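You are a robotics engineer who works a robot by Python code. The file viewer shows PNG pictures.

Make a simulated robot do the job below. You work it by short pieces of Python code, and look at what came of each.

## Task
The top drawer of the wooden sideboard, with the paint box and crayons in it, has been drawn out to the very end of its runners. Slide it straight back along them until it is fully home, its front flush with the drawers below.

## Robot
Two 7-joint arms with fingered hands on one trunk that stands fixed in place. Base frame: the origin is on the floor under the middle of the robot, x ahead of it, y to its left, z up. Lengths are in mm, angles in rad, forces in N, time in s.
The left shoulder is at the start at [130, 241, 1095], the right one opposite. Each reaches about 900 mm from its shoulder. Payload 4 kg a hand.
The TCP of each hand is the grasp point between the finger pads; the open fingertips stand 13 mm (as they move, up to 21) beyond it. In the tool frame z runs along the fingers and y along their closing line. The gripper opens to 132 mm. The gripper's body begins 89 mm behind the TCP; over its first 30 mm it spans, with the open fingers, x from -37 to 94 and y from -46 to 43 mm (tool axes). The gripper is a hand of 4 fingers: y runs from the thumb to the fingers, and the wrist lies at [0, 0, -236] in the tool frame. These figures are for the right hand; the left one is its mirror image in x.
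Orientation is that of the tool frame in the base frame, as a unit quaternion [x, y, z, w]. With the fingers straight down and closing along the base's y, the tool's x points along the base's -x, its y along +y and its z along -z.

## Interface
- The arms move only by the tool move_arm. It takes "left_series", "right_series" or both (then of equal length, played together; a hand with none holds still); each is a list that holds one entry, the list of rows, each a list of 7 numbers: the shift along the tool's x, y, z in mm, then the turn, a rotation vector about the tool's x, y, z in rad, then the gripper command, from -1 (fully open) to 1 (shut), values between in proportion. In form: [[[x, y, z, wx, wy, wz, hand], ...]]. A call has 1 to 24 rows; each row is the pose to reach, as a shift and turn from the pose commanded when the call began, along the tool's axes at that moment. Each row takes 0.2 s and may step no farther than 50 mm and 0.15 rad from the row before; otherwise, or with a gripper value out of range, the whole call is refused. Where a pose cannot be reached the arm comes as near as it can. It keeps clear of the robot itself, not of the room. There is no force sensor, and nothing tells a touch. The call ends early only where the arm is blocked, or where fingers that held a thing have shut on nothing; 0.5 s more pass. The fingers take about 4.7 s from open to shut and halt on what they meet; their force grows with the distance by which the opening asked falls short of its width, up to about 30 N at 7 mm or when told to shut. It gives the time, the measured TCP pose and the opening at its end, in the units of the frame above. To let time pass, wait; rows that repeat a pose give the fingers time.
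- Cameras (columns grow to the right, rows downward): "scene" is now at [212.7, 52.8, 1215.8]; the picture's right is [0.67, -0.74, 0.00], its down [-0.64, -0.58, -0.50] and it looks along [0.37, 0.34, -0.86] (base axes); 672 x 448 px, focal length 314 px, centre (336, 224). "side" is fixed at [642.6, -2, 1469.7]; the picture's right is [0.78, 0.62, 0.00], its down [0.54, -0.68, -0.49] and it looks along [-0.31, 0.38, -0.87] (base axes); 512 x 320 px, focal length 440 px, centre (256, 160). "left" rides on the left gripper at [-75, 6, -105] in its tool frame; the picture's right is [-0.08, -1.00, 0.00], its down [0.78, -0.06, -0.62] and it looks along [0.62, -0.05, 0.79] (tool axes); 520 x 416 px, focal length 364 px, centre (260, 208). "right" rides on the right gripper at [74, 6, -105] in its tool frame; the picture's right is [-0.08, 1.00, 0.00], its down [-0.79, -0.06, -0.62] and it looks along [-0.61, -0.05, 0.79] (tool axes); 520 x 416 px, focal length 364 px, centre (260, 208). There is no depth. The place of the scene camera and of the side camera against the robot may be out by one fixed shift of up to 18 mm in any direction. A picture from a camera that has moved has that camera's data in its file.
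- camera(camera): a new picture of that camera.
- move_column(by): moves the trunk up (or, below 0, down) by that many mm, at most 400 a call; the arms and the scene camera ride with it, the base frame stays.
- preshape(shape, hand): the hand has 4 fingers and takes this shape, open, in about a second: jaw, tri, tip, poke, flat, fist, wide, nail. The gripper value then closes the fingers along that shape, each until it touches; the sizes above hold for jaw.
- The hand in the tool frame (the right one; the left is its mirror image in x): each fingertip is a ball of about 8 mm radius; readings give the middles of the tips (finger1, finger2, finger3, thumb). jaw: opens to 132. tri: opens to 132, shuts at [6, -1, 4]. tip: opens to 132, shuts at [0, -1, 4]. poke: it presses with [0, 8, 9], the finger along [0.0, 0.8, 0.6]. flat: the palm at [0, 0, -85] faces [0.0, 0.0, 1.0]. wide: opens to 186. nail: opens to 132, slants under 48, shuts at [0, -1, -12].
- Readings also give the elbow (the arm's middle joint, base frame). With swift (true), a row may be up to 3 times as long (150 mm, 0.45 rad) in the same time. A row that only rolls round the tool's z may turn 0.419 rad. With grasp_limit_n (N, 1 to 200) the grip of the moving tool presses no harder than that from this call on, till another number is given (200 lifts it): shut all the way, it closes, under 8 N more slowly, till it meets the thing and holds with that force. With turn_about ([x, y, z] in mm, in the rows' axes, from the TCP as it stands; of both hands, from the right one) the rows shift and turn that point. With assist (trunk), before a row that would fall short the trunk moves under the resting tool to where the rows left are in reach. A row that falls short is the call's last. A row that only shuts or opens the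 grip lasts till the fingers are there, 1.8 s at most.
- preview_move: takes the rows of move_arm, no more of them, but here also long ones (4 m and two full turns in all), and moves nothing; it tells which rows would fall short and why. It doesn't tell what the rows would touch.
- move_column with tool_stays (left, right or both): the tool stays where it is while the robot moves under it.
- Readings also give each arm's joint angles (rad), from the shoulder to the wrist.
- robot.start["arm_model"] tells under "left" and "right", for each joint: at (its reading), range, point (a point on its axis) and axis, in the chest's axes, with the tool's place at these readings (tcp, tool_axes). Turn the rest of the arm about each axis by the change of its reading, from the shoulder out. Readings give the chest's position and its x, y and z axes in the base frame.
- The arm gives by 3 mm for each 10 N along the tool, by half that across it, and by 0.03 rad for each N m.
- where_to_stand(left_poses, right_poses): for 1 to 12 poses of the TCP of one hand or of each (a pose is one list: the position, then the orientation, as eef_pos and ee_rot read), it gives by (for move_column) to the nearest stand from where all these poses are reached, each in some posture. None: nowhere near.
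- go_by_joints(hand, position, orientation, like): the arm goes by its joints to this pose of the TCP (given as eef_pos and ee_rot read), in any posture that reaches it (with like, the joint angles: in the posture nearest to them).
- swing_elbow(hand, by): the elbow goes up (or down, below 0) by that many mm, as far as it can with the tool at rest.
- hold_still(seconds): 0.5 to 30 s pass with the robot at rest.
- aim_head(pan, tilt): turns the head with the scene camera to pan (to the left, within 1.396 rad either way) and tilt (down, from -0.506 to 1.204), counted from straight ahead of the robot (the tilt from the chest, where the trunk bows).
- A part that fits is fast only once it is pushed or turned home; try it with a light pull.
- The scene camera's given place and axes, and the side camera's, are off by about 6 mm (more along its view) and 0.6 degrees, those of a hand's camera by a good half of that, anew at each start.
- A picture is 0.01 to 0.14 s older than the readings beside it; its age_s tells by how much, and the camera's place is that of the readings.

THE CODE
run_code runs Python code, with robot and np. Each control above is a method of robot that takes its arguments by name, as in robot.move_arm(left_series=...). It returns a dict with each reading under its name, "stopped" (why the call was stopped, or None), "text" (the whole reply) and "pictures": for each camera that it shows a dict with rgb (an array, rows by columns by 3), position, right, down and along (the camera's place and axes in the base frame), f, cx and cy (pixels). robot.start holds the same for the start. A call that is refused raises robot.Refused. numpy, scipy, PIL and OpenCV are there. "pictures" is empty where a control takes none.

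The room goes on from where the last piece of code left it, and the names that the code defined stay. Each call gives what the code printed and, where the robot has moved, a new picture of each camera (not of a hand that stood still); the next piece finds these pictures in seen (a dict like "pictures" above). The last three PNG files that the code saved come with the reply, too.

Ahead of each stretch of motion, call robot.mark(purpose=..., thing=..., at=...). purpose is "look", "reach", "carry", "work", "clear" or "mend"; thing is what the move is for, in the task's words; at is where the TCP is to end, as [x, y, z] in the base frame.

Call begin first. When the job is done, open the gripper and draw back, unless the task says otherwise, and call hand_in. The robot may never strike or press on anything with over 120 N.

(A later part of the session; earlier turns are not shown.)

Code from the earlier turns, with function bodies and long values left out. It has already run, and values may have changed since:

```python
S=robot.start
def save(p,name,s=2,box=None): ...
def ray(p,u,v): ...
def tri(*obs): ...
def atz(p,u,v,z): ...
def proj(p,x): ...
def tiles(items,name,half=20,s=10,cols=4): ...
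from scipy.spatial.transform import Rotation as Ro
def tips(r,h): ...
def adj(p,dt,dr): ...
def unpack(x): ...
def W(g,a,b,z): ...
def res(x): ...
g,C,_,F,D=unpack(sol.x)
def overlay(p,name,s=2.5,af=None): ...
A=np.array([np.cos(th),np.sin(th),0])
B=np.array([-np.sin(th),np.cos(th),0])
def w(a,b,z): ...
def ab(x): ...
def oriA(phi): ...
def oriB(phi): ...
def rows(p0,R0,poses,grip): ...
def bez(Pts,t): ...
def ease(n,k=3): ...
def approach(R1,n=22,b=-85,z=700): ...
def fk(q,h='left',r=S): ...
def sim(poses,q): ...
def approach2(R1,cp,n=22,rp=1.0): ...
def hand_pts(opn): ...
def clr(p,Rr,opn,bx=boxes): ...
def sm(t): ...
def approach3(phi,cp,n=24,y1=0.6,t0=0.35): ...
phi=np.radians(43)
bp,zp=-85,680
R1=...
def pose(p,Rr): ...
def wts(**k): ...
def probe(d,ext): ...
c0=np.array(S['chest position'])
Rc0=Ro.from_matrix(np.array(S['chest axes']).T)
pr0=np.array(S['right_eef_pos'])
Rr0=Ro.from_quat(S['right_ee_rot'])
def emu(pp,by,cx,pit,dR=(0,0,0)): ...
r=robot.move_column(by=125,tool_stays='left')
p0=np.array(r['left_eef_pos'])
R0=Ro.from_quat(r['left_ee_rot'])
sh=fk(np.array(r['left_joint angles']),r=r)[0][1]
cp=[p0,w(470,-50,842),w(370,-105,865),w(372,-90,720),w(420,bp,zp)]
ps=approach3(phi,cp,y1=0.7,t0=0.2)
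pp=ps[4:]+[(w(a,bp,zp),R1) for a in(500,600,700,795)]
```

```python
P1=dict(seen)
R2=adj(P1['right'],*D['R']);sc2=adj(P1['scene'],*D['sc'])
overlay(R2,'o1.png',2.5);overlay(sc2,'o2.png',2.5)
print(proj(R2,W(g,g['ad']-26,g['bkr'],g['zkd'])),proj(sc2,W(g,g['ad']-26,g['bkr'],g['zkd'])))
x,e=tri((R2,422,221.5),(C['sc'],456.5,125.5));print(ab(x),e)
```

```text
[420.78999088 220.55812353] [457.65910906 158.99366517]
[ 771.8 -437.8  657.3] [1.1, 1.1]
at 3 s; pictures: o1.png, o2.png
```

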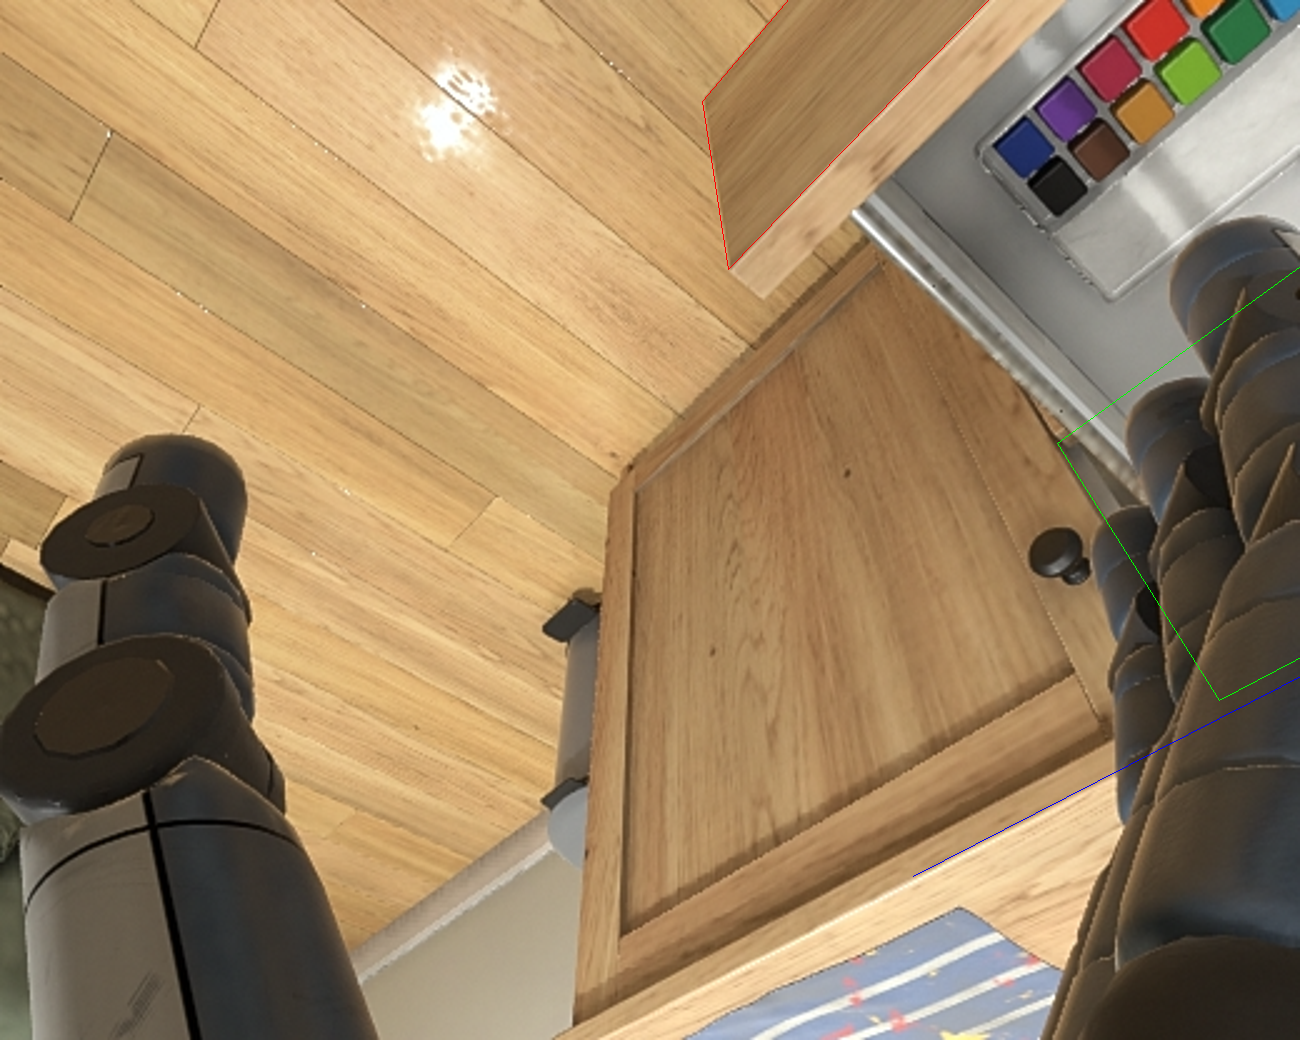

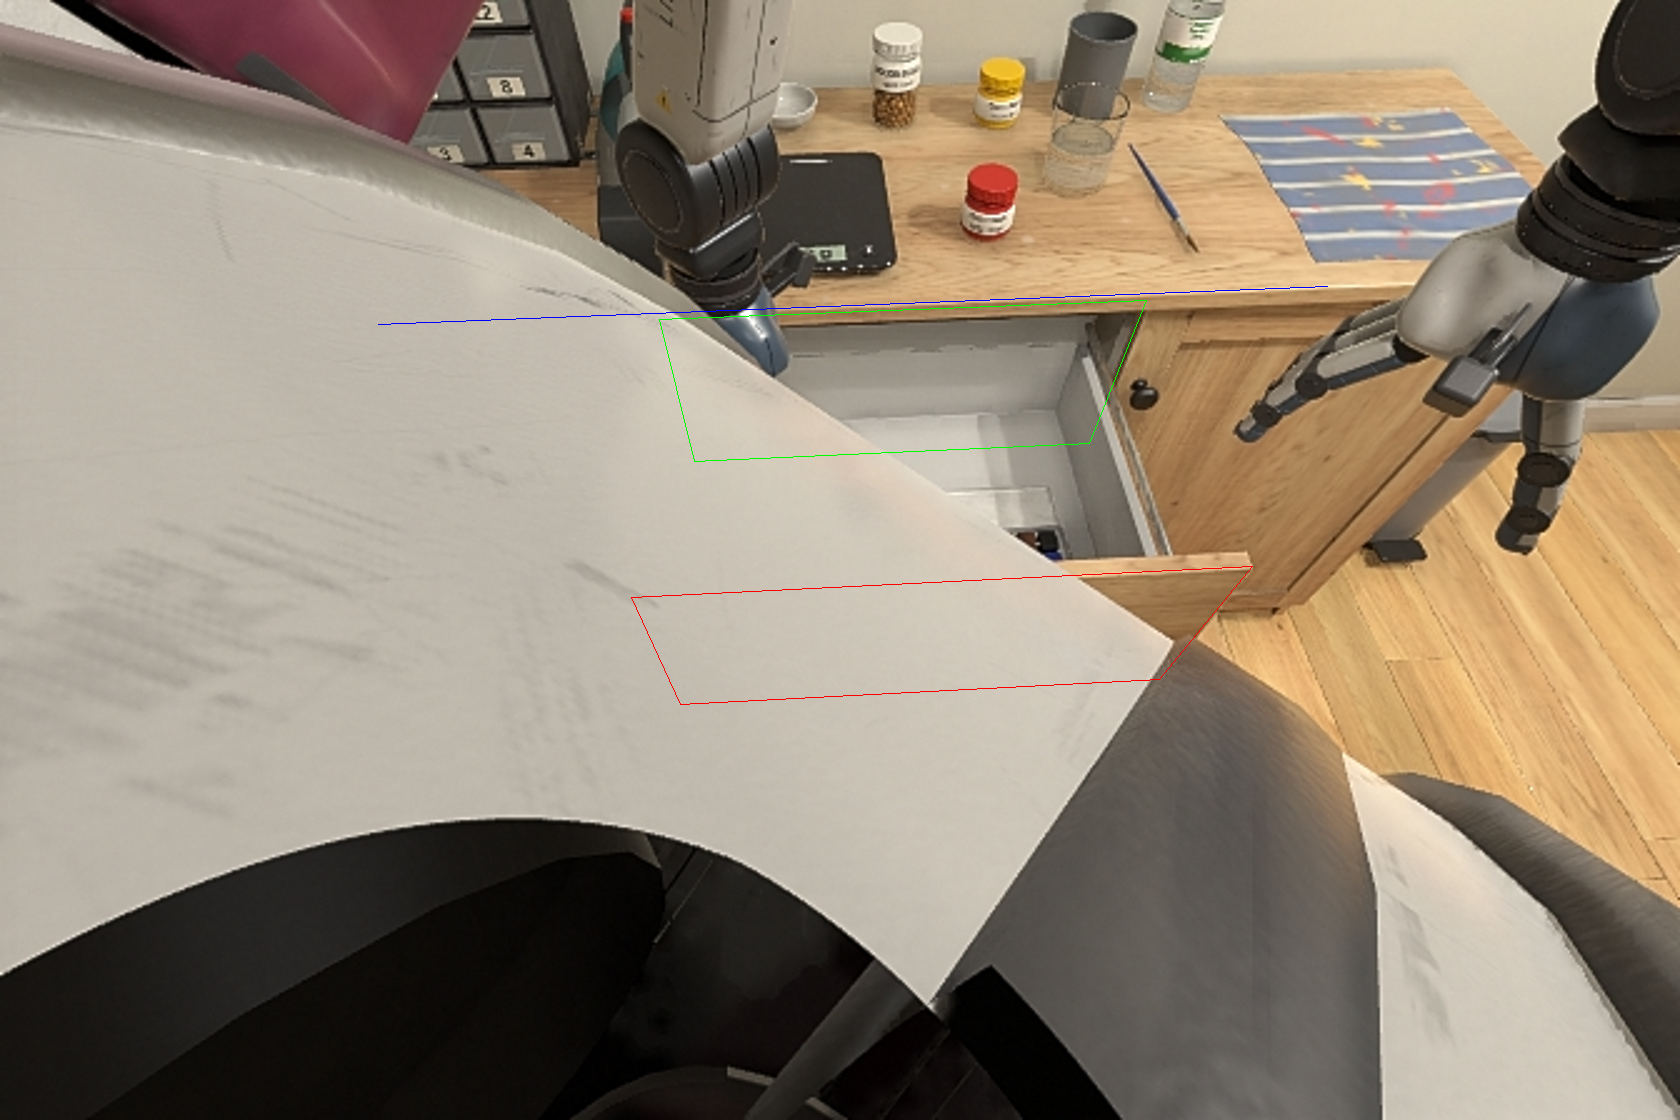

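```python
bp,zp=-80,680;phi=np.radians(42);R1=oriA(phi)
cp=[p0,w(460,-40,842),w(358,-85,865),w(365,-80,720),w(420,bp,zp)]
ps=approach3(phi,cp,y1=0.7,t0=0.2)
print(np.min([clr(p,Rr,min(1,max(0,1.2-i*0.2/4.7))) for i,(p,Rr) in enumerate(ps)],axis=0))
rw=rows(p0,R0,ps,1)
t1=robot.preview_move(left_series=[rw])['text'];t2=robot.preview_move(left_series=[rows(p0,R0,ps[4:]+[(w(a,bp,zp),R1) for a in(500,600,700,795)],1)])['text']
print(t1,t2)
if 'every row' in t1 and 'every row' in t2:
    robot.mark(purpose='reach',thing='front of the top drawer',at=[float(v) for v in w(420,bp,zp).round()])
    cur=robot.move_arm(left_series=[rw]);print(cur['stopped'],cur['text'])
    print(ab(cur['left_eef_pos']),ab(tips(cur,'left')))
```

```text
[ 12  21 137]
every row is in reach
left fingertips at the last pose, as now bent (base frame): [[408.0, 261.0, 732.0], [392.0, 277.0, 732.0], [376.0, 293.0, 732.0], [320.0, 206.0, 621.0]] every row is in reach
left fingertips at the last pose, as now bent (base frame): [[674.0, 525.0, 732.0], [658.0, 541.0, 732.0], [642.0, 558.0, 732.0], [586.0, 470.0, 621.0]]
None time: 8.3
left_eef_pos: [353.8, 238.2, 681.7]
left_ee_rot: [0.352, 0.844, 0.374, 0.156]
left_gripper_width: 0.0
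left_shape: jaw
left_fingertips: [[-22.8, 5.1, 6.2], [0.1, 5.2, 5.8], [23.4, 5.5, 6.3], [0.1, -13.6, 3.9]]
left_joint angles: [1.353, -0.103, 0.293, 1.885, 0.798, 1.461, 0.227]
left_elbow: [382.4, 196.3, 1102.9]
right_eef_pos: [561.7, 13.3, 974.6]
right_ee_rot: [0.0, 1.0, 0.0, -0.001]
right_gripper_width: 132.1
right_shape: jaw
right_fingertips: [[23.3, 74.5, 4.6], [-0.5, 74.1, 4.9], [-22.6, 73.8, 4.7], [0.5, -75.4, 3.9]]
right_joint angles: [2.196, -0.209, 0.527, 1.306, -0.419, -0.913, -0.84]
right_elbow: [354.6, -158.5, 1385.1]
left joints allow a turn about the tool's z of: [0.698, -4.538]
trunk travel left (down, up): [-237.0, 114.0]
chest position: [42.0, 0.3, 1225.3]
chest axes: [[0.999, 0.0, -0.0457], [0.0, 1.0, 0.0], [0.0457, 0.0, 0.999]]
head pan, tilt: [0.733, 0.998]
[419.  -79.9 681.7] [[ 427.  -102.7  681.3]
 [ 426.8  -79.8  681.7]
 [ 427.3  -56.5  681.5]
 [ 412.7  -79.8  669. ]]
at 8 s; pictures: scene, left, side
```

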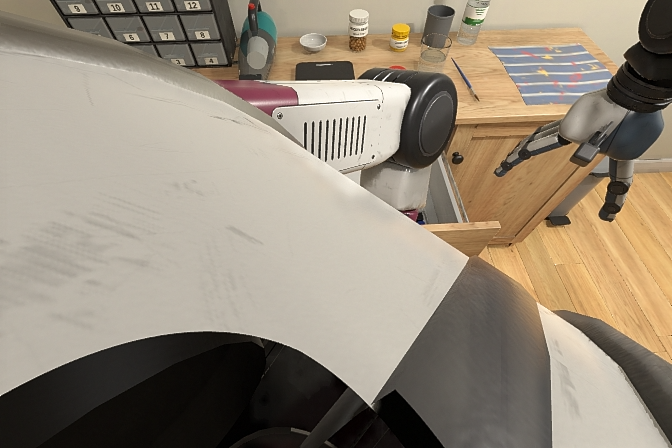

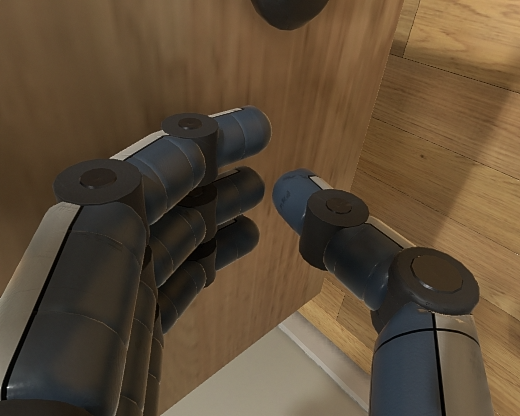

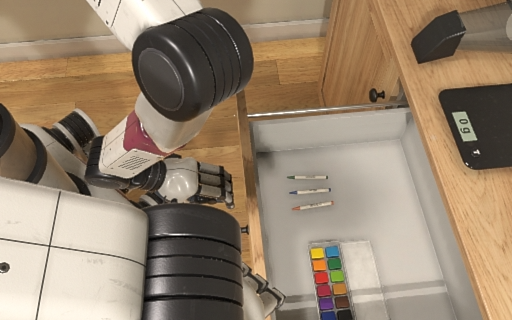

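```python
P2=dict(seen);Lc=P2['left']
def atb(p,u,v,b):
    o,d=ray(p,u,v);return ab(o+d*(b-o@B)/(d@B))
print('distal joint',atb(Lc,190,124,-112),atb(Lc,163,124,-112),'mid joint',atb(Lc,97,180,-113),atb(Lc,55,182,-113))
pc,Rc=w(420,bp,zp),R1
n=24
ps=[(w(420+(765-420)*e,bp,zp),R1) for e in ease(n,5)]
print([round(p@A) for p,_ in ps])
rw=rows(pc,Rc,ps,1)
t=robot.preview_move(left_series=[rw])['text'];print(t)
if 'every row' in t:
    robot.mark(purpose='work',thing='top drawer',at=[float(v) for v in w(781,bp,zp).round()])
    cur=robot.move_arm(left_series=[rw]);print(cur['stopped'],cur['text'])
    pc=ps[-1][0]
    print(ab(cur['left_eef_pos']),ab(tips(cur,'left')))
```

```text
distal joint [ 422.4 -112.   707.6] [ 426.2 -112.   713.5] mid joint [ 409.5 -113.   737.9] [ 413.3 -113.   744.5]
[423, 430, 441, 454, 472, 489, 506, 524, 541, 558, 575, 592, 610, 627, 644, 662, 679, 696, 713, 730, 744, 755, 762, 765]
every row is in reach
left fingertips at the last pose, as now bent (base frame): [[621.0, 472.0, 680.0], [605.0, 488.0, 680.0], [588.0, 504.0, 680.0], [595.0, 478.0, 667.0]]
None time: 13.6
left_eef_pos: [595.8, 480.0, 679.3]
left_ee_rot: [0.351, 0.843, 0.377, 0.157]
left_gripper_width: 2.1
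left_shape: jaw
left_fingertips: [[-23.2, 1.5, 4.0], [-0.3, 1.4, 2.5], [23.3, 1.4, 3.5], [0.1, -12.3, 2.2]]
left_joint angles: [1.463, 0.25, 0.01, 1.23, 0.623, 0.665, -0.119]
left_elbow: [386.6, 326.6, 1143.6]
right_eef_pos: [559.1, 14.1, 974.6]
right_ee_rot: [0.0, 1.0, 0.0, -0.001]
right_gripper_width: 132.1
right_shape: jaw
right_fingertips: [[23.3, 74.5, 4.6], [-0.5, 74.1, 4.9], [-22.6, 73.8, 4.7], [0.5, -75.4, 3.9]]
right_joint angles: [2.196, -0.209, 0.527, 1.306, -0.419, -0.913, -0.84]
right_elbow: [354.6, -158.5, 1385.1]
left joints allow a turn about the tool's z of: [2.967, -4.712]
trunk travel left (down, up): [-237.0, 114.0]
chest position: [40.0, -0.6, 1224.1]
chest axes: [[0.999, 0.0, -0.045], [0.0, 1.0, 0.0006], [0.045, -0.0006, 0.999]]
head pan, tilt: [0.733, 0.998]
[761.1 -78.5 679.3] [[ 765.1 -101.7  677.8]
 [ 763.9  -78.8  678.7]
 [ 764.6  -55.2  678. ]
 [ 754.5  -78.4  668.7]]
at 14 s; pictures: scene, left, side
```

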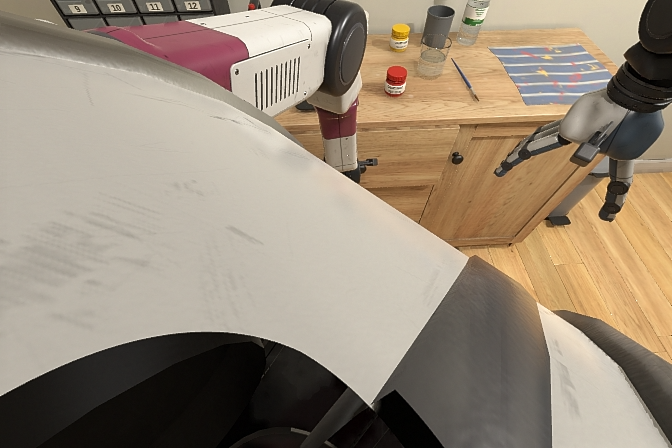

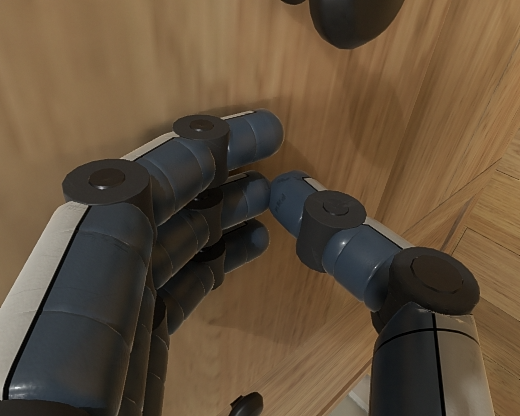

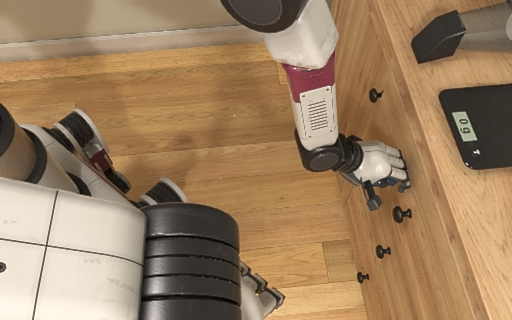

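```python
P3=dict(seen)
P3['right']=robot.camera(camera='right')['pictures']['right']
save(P3['side'],'a.png',6,(320,130,470,310));save(P3['scene'],'b.png',8,(350,100,510,240));save(P3['right'],'c.png',5,(290,70,500,330))
from scipy import ndimage as ni
def knobs(p):
    im=np.asarray(p['rgb']).astype(float)[...,0]
    big=ni.zoom(im[190:300,345:430],8,order=3,grid_mode=True,mode='nearest')
    m=ni.binary_fill_holes(big<85);lab,n=ni.label(m);out=[]
    for i in range(1,n+1):
        mm=lab==i
        if mm.sum()<64*30:continue
        dt=ni.distance_transform_edt(mm);ys,xs=np.nonzero(dt>0.85*dt.max())
        out.append((345+(xs.mean()+.5)/8,190+(ys.mean()+.5)/8))
    return out
bm=(g['bL']+g['bR'])/2
for u,v in knobs(P3['side']):print(round(u,1),round(v,1),atb(C['sd'],u,v,bm))
```

```text
371.5 196.3 [ 674.7 -146.9  761.1]
398.4 214.7 [ 750.3 -146.9  658.7]
380.4 252.0 [ 770.7 -146.9  421.8]
360.7 277.6 [ 768.3 -146.9  188.7]
at 14 s; pictures: a.png, b.png, c.png
```

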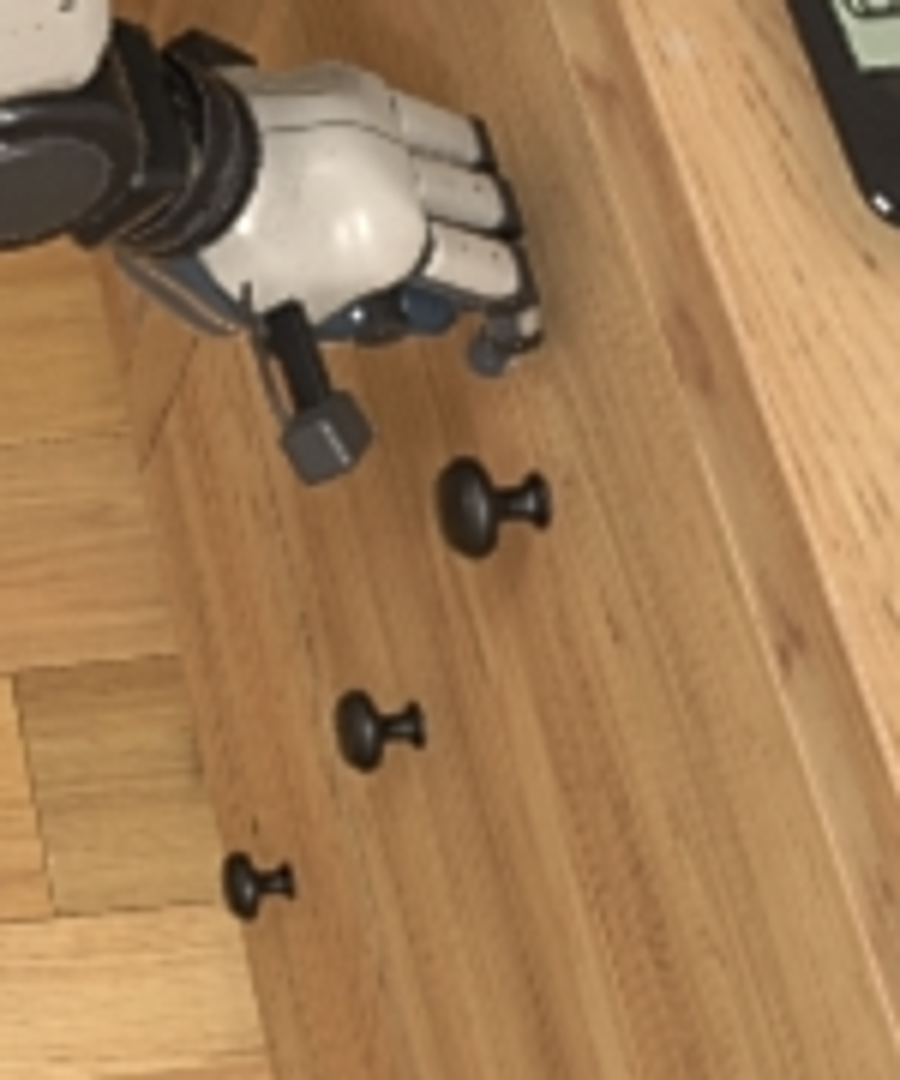

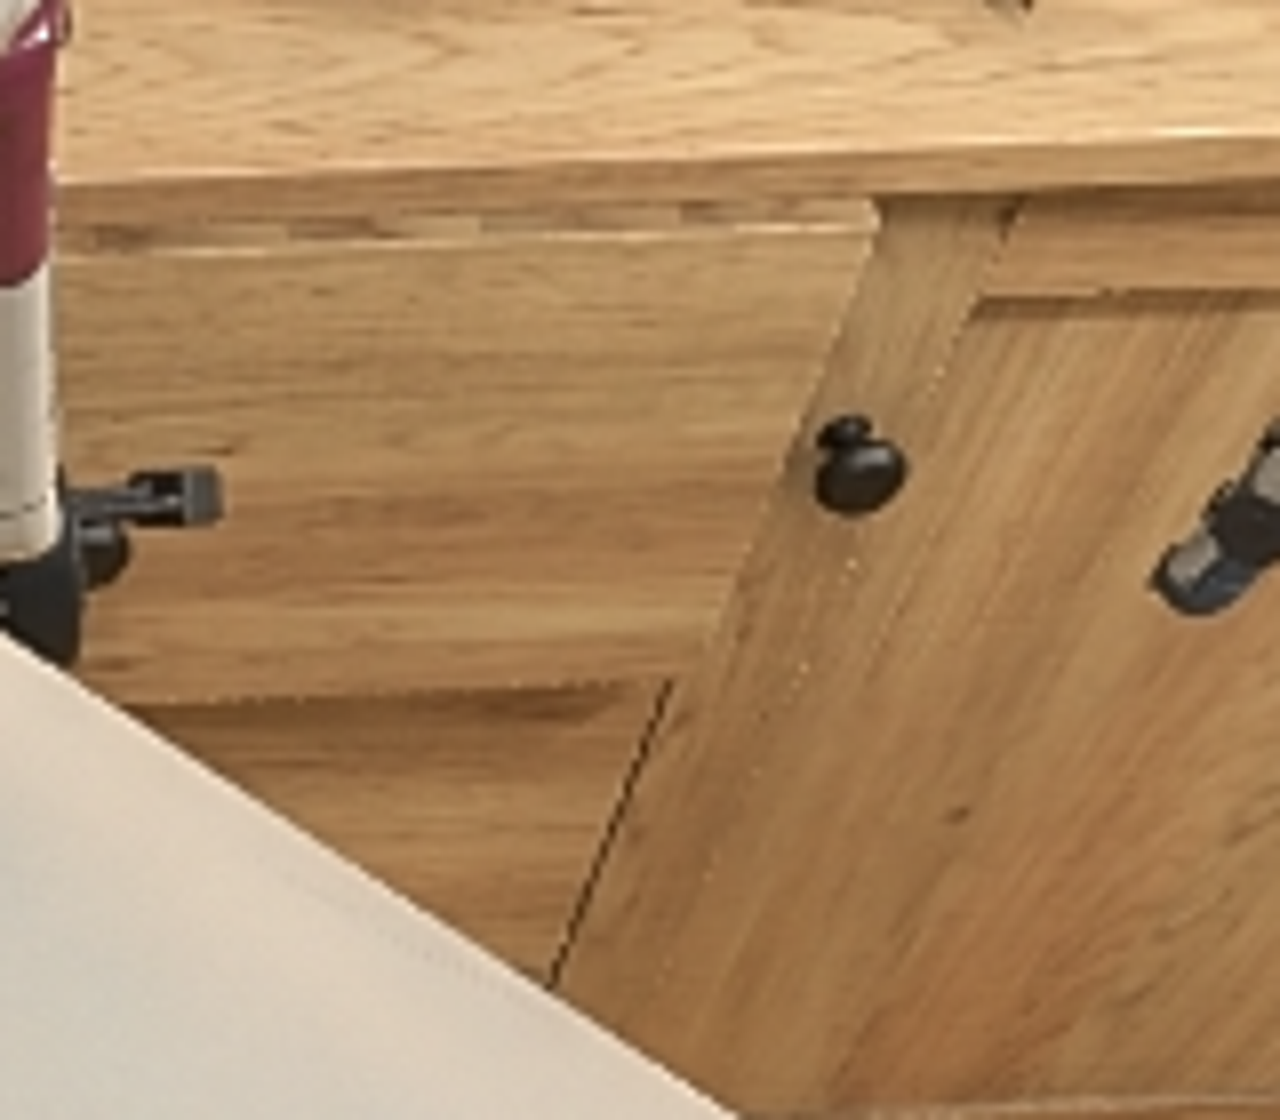

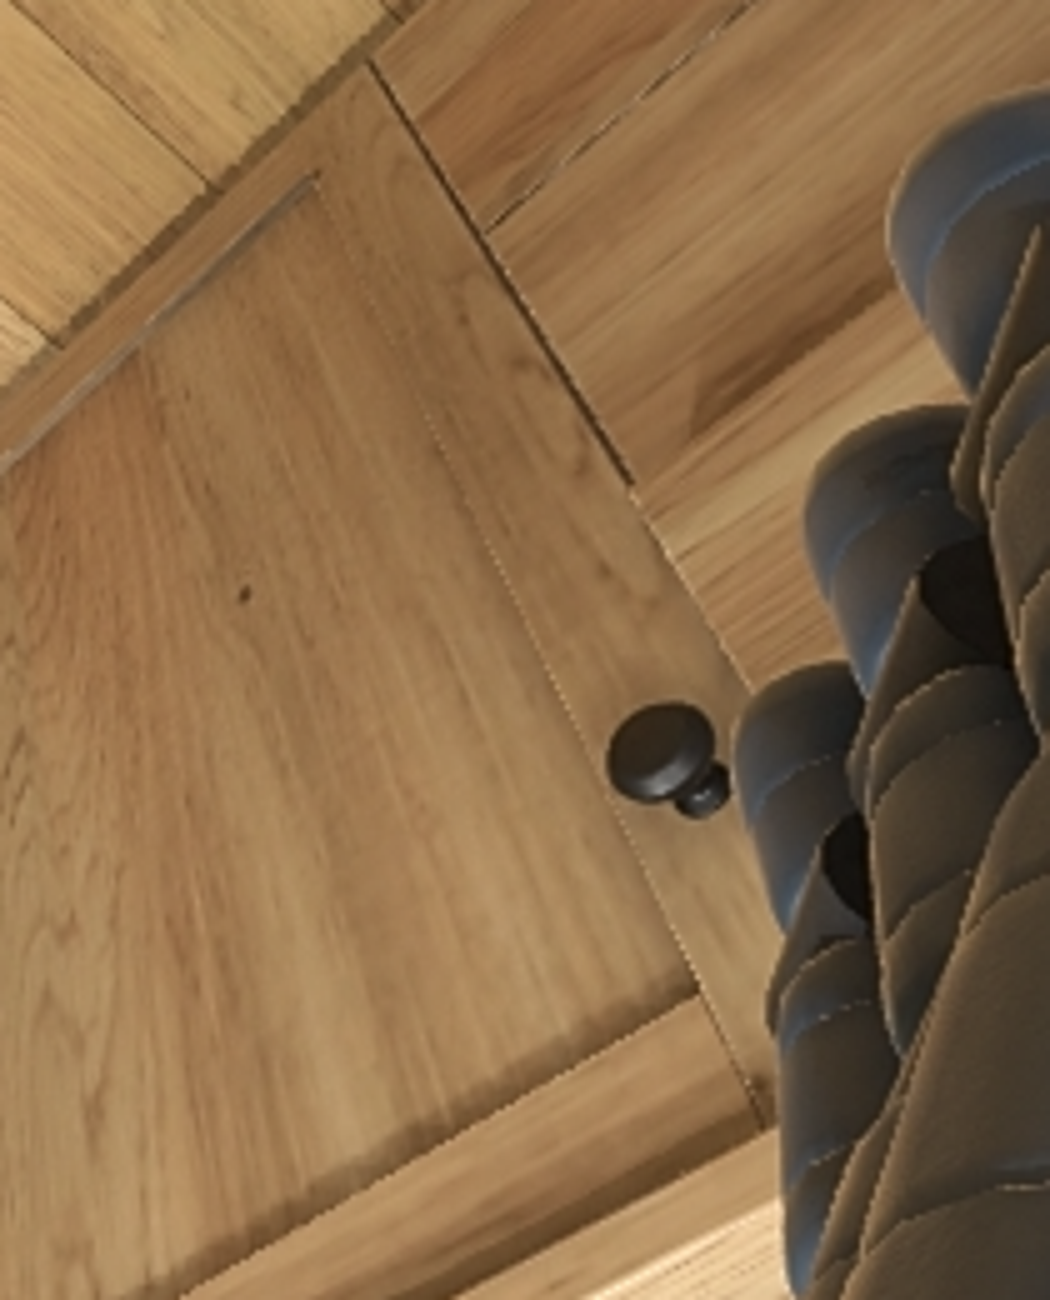

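```python
ps=[(w(765+27.5*e,bp,zp),R1) for e in(0.15,0.38,0.6,0.78,0.91,1.0)]
robot.mark(purpose='work',thing='top drawer',at=[float(v) for v in w(786,bp,zp).round()])
cur=robot.move_arm(left_series=[rows(pc,Rc,ps,1)]);print(cur['stopped'],cur['text'])
pc=ps[-1][0]
print(ab(cur['left_eef_pos']),ab(tips(cur,'left')))
P4={k:robot.camera(camera=k)['pictures'][k] for k in('side','scene','right')}
for u,v in knobs(P4['side']):print(round(u,1),round(v,1),atb(C['sd'],u,v,bm))
save(P4['side'],'a.png',6,(320,130,470,310));save(P4['scene'],'b.png',8,(350,100,510,240));save(P4['right'],'c.png',5,(290,70,500,330))
```

```text
None time: 15.1
left_eef_pos: [611.0, 495.9, 681.2]
left_ee_rot: [0.35, 0.843, 0.376, 0.157]
left_gripper_width: 2.3
left_shape: jaw
left_fingertips: [[-23.0, 0.2, 4.0], [1.1, 1.2, 2.2], [22.9, 0.3, 3.6], [0.4, -13.6, 2.8]]
left_joint angles: [1.438, 0.262, -0.002, 1.133, 0.658, 0.59, -0.164]
left_elbow: [384.5, 329.8, 1134.8]
right_eef_pos: [559.7, 13.7, 975.9]
right_ee_rot: [0.0, 1.0, 0.0, -0.001]
right_gripper_width: 132.1
right_shape: jaw
right_fingertips: [[23.3, 74.5, 4.6], [-0.5, 74.1, 4.9], [-22.6, 73.8, 4.7], [0.5, -75.4, 3.9]]
right_joint angles: [2.196, -0.209, 0.527, 1.306, -0.419, -0.913, -0.84]
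right_elbow: [354.6, -158.5, 1385.1]
left joints allow a turn about the tool's z of: [6.283, -4.712]
trunk travel left (down, up): [-237.0, 114.0]
chest position: [40.3, -1.1, 1225.0]
chest axes: [[0.999, 0.0, -0.0443], [0.0, 1.0, 0.0009], [0.0443, -0.0009, 0.999]]
head pan, tilt: [0.733, 0.998]
[783.  -77.9 681.2] [[ 786.2 -100.9  678.7]
 [ 785.5  -76.8  680.6]
 [ 785.9  -55.   679. ]
 [ 776.1  -77.6  669.2]]
384.8 194.1 [ 697.4 -146.9  764.6]
409.3 213.7 [ 772.3 -146.9  658.1]
380.4 251.9 [ 770.5 -146.9  422.4]
360.7 277.6 [ 768.3 -146.9  188.6]
at 15 s; pictures: scene, left, side, a.png, b.png, c.png
```

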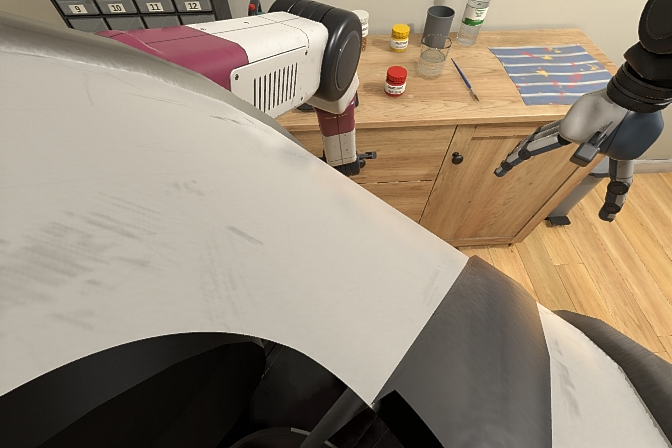

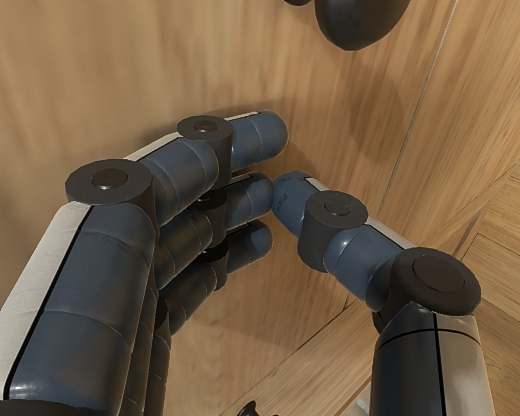

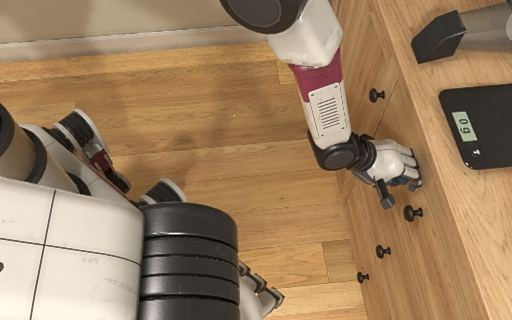

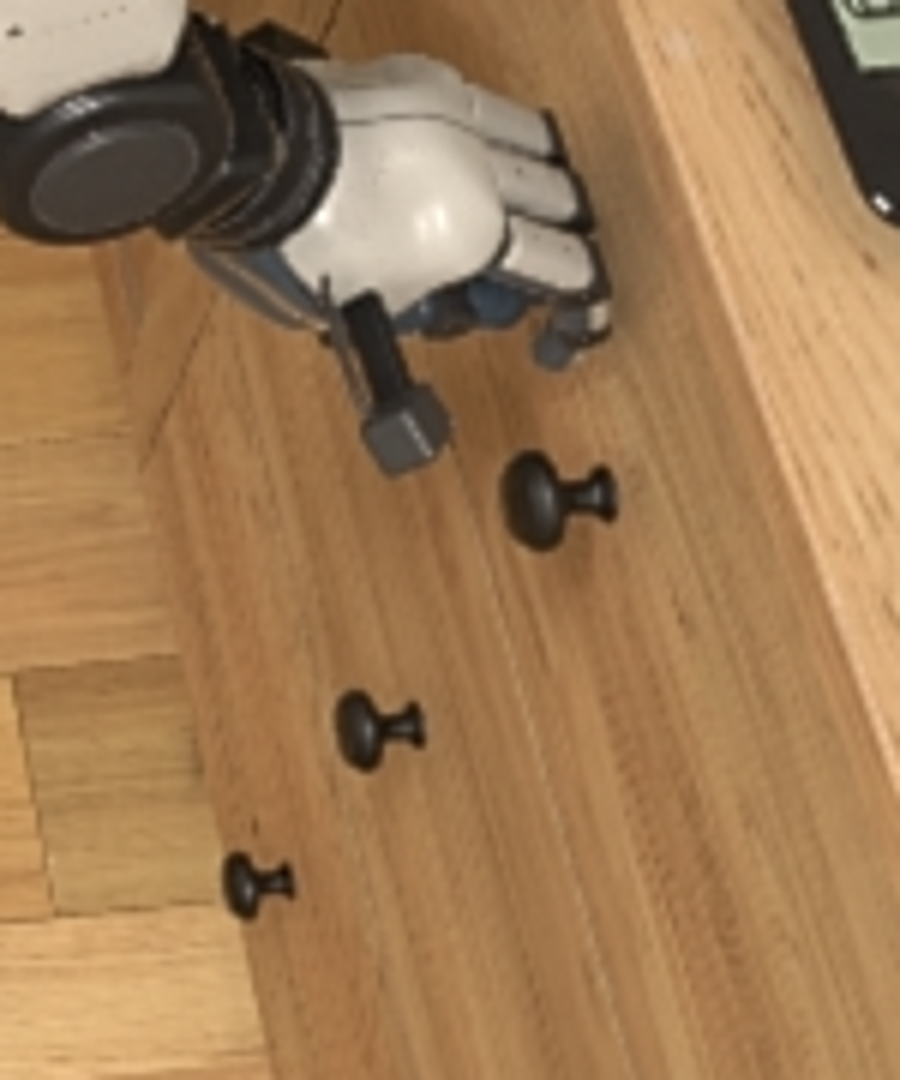

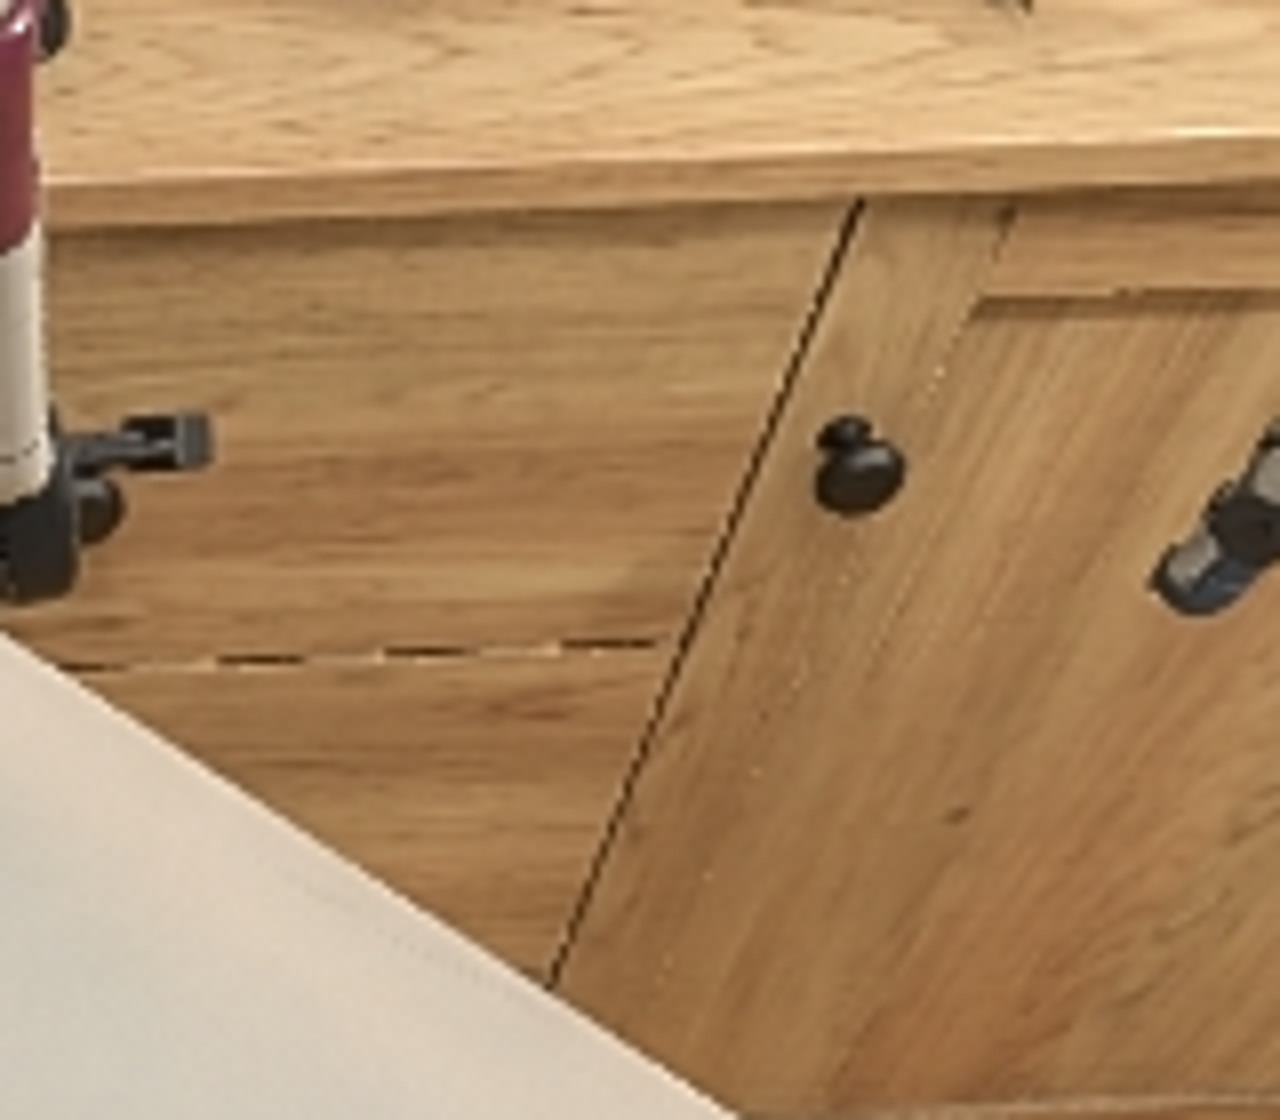

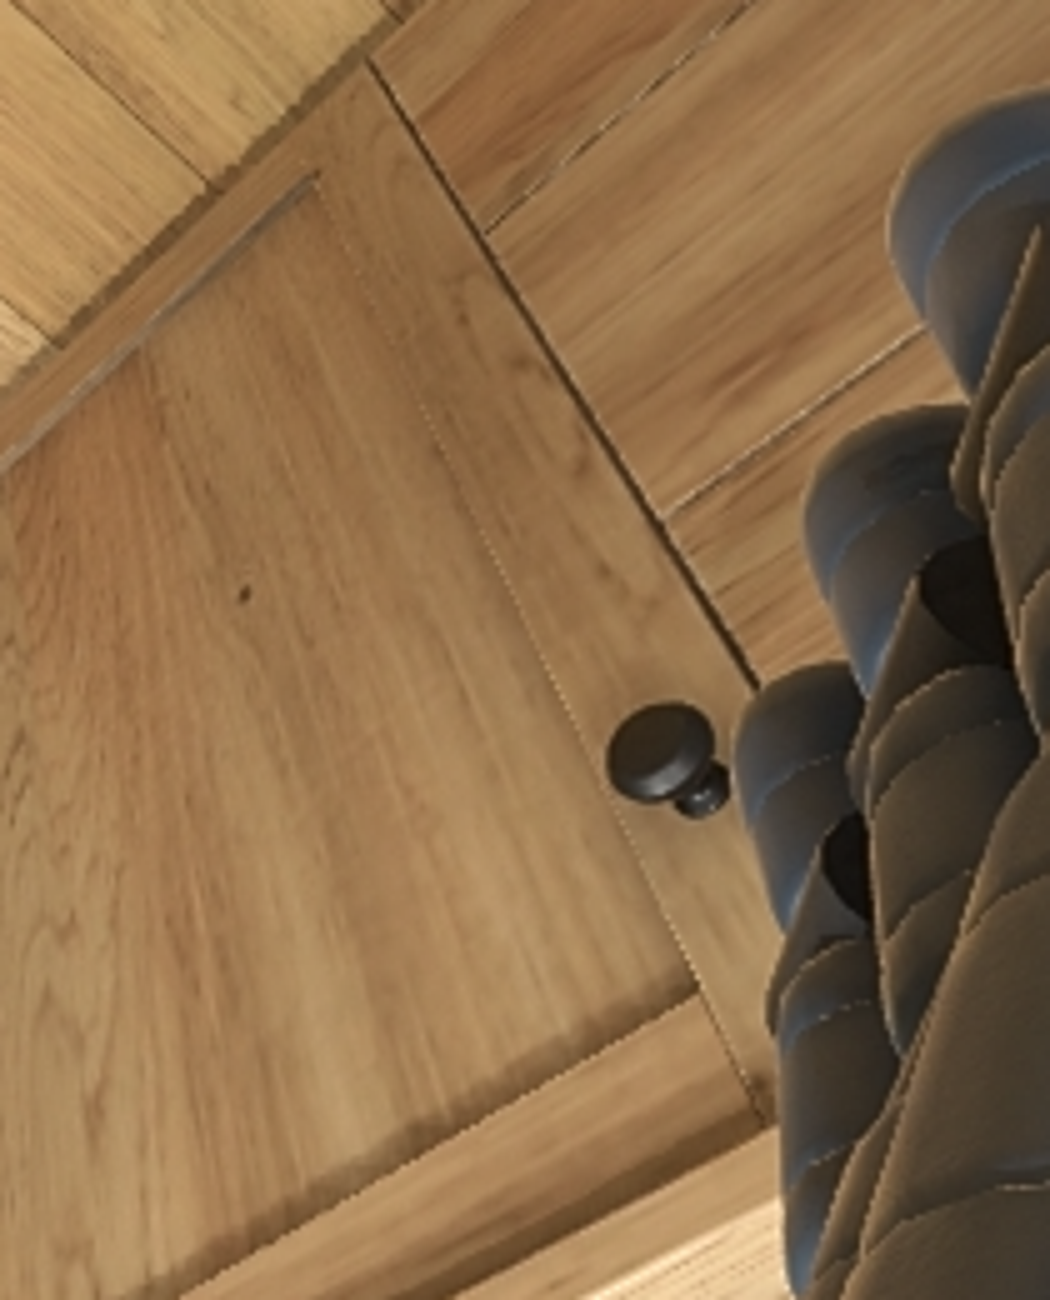

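```python
end=w(620,bp,735)
ps=[(bez([pc,w(700,bp,zp),end],e),R1) for e in ease(16,3)]
rw=rows(pc,Rc,ps,-1)
for i in range(2):rw[i][6]=1.0
t=robot.preview_move(left_series=[rw])['text'];print(t,[round(p@A) for p,_ in ps])
if 'every row' in t:
    robot.mark(purpose='clear',thing='top drawer',at=[float(v) for v in end.round()])
    cur=robot.move_arm(left_series=[rw]);print(cur['stopped'],cur['text']);pc=end
```

```text
every row is in reach
left fingertips at the last pose, as now bent (base frame): [[515.0, 366.0, 733.0], [498.0, 382.0, 734.0], [482.0, 399.0, 733.0], [492.0, 376.0, 724.0]] [788, 779, 766, 753, 741, 728, 716, 703, 691, 679, 667, 655, 643, 631, 624, 620]
None time: 18.8
left_eef_pos: [496.3, 380.1, 735.6]
left_ee_rot: [0.351, 0.844, 0.375, 0.156]
left_gripper_width: 130.9
left_shape: jaw
left_fingertips: [[-23.0, 74.1, 5.6], [0.3, 74.6, 5.1], [22.8, 73.5, 4.5], [0.2, -75.6, 3.1]]
left_joint angles: [1.651, 0.162, 0.096, 1.813, 0.609, 1.063, 0.044]
left_elbow: [399.6, 293.3, 1206.6]
right_eef_pos: [560.5, 13.6, 974.6]
right_ee_rot: [0.0, 1.0, 0.0, -0.001]
right_gripper_width: 132.1
right_shape: jaw
right_fingertips: [[23.3, 74.5, 4.6], [-0.5, 74.1, 4.9], [-22.6, 73.8, 4.7], [0.5, -75.4, 3.9]]
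right_joint angles: [2.187, -0.209, 0.525, 1.3, -0.421, -0.911, -0.84]
right_elbow: [353.0, -155.3, 1386.5]
left joints allow a turn about the tool's z of: [1.396, -4.538]
trunk travel left (down, up): [-237.0, 114.0]
chest position: [41.0, -1.1, 1226.5]
chest axes: [[0.9991, 0.0, -0.0431], [0.0, 1.0, -0.0001], [0.0431, 0.0001, 0.9991]]
head pan, tilt: [0.733, 0.998]
at 19 s; pictures: scene, left, side
```

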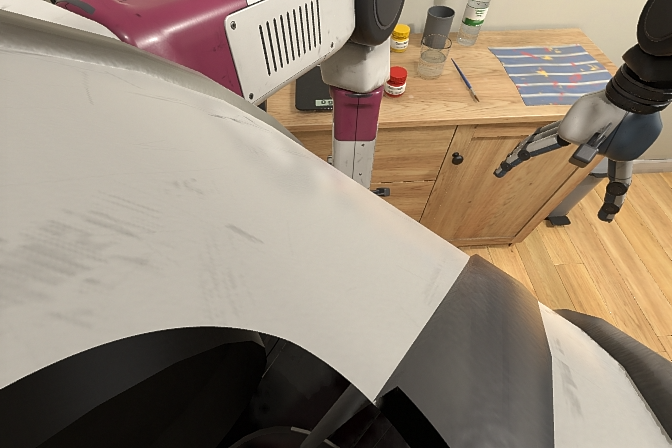

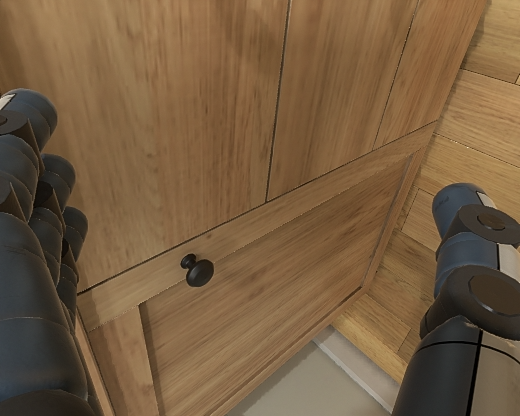

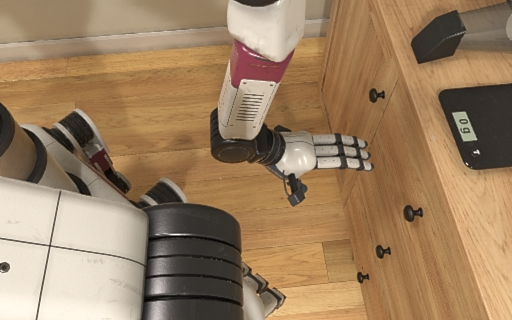

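```python
P5=robot.camera(camera='side')['pictures']['side']
for u,v in knobs(P5):print(round(u,1),round(v,1),atb(C['sd'],u,v,bm))
print(ab(tips(cur,'left')))
```

```text
409.3 213.7 [ 772.3 -146.9  658.3]
380.4 251.9 [ 770.5 -146.9  422.3]
360.8 277.7 [ 768.6 -146.9  187.6]
[[ 673.9 -102.3  786.8]
 [ 673.8  -79.   787.5]
 [ 672.6  -56.5  787.1]
 [ 571.7  -79.3  677.4]]
at 19 s; pictures: none, as the robot has not moved
```

Request:
hand_in()

```text
Handed in.
```

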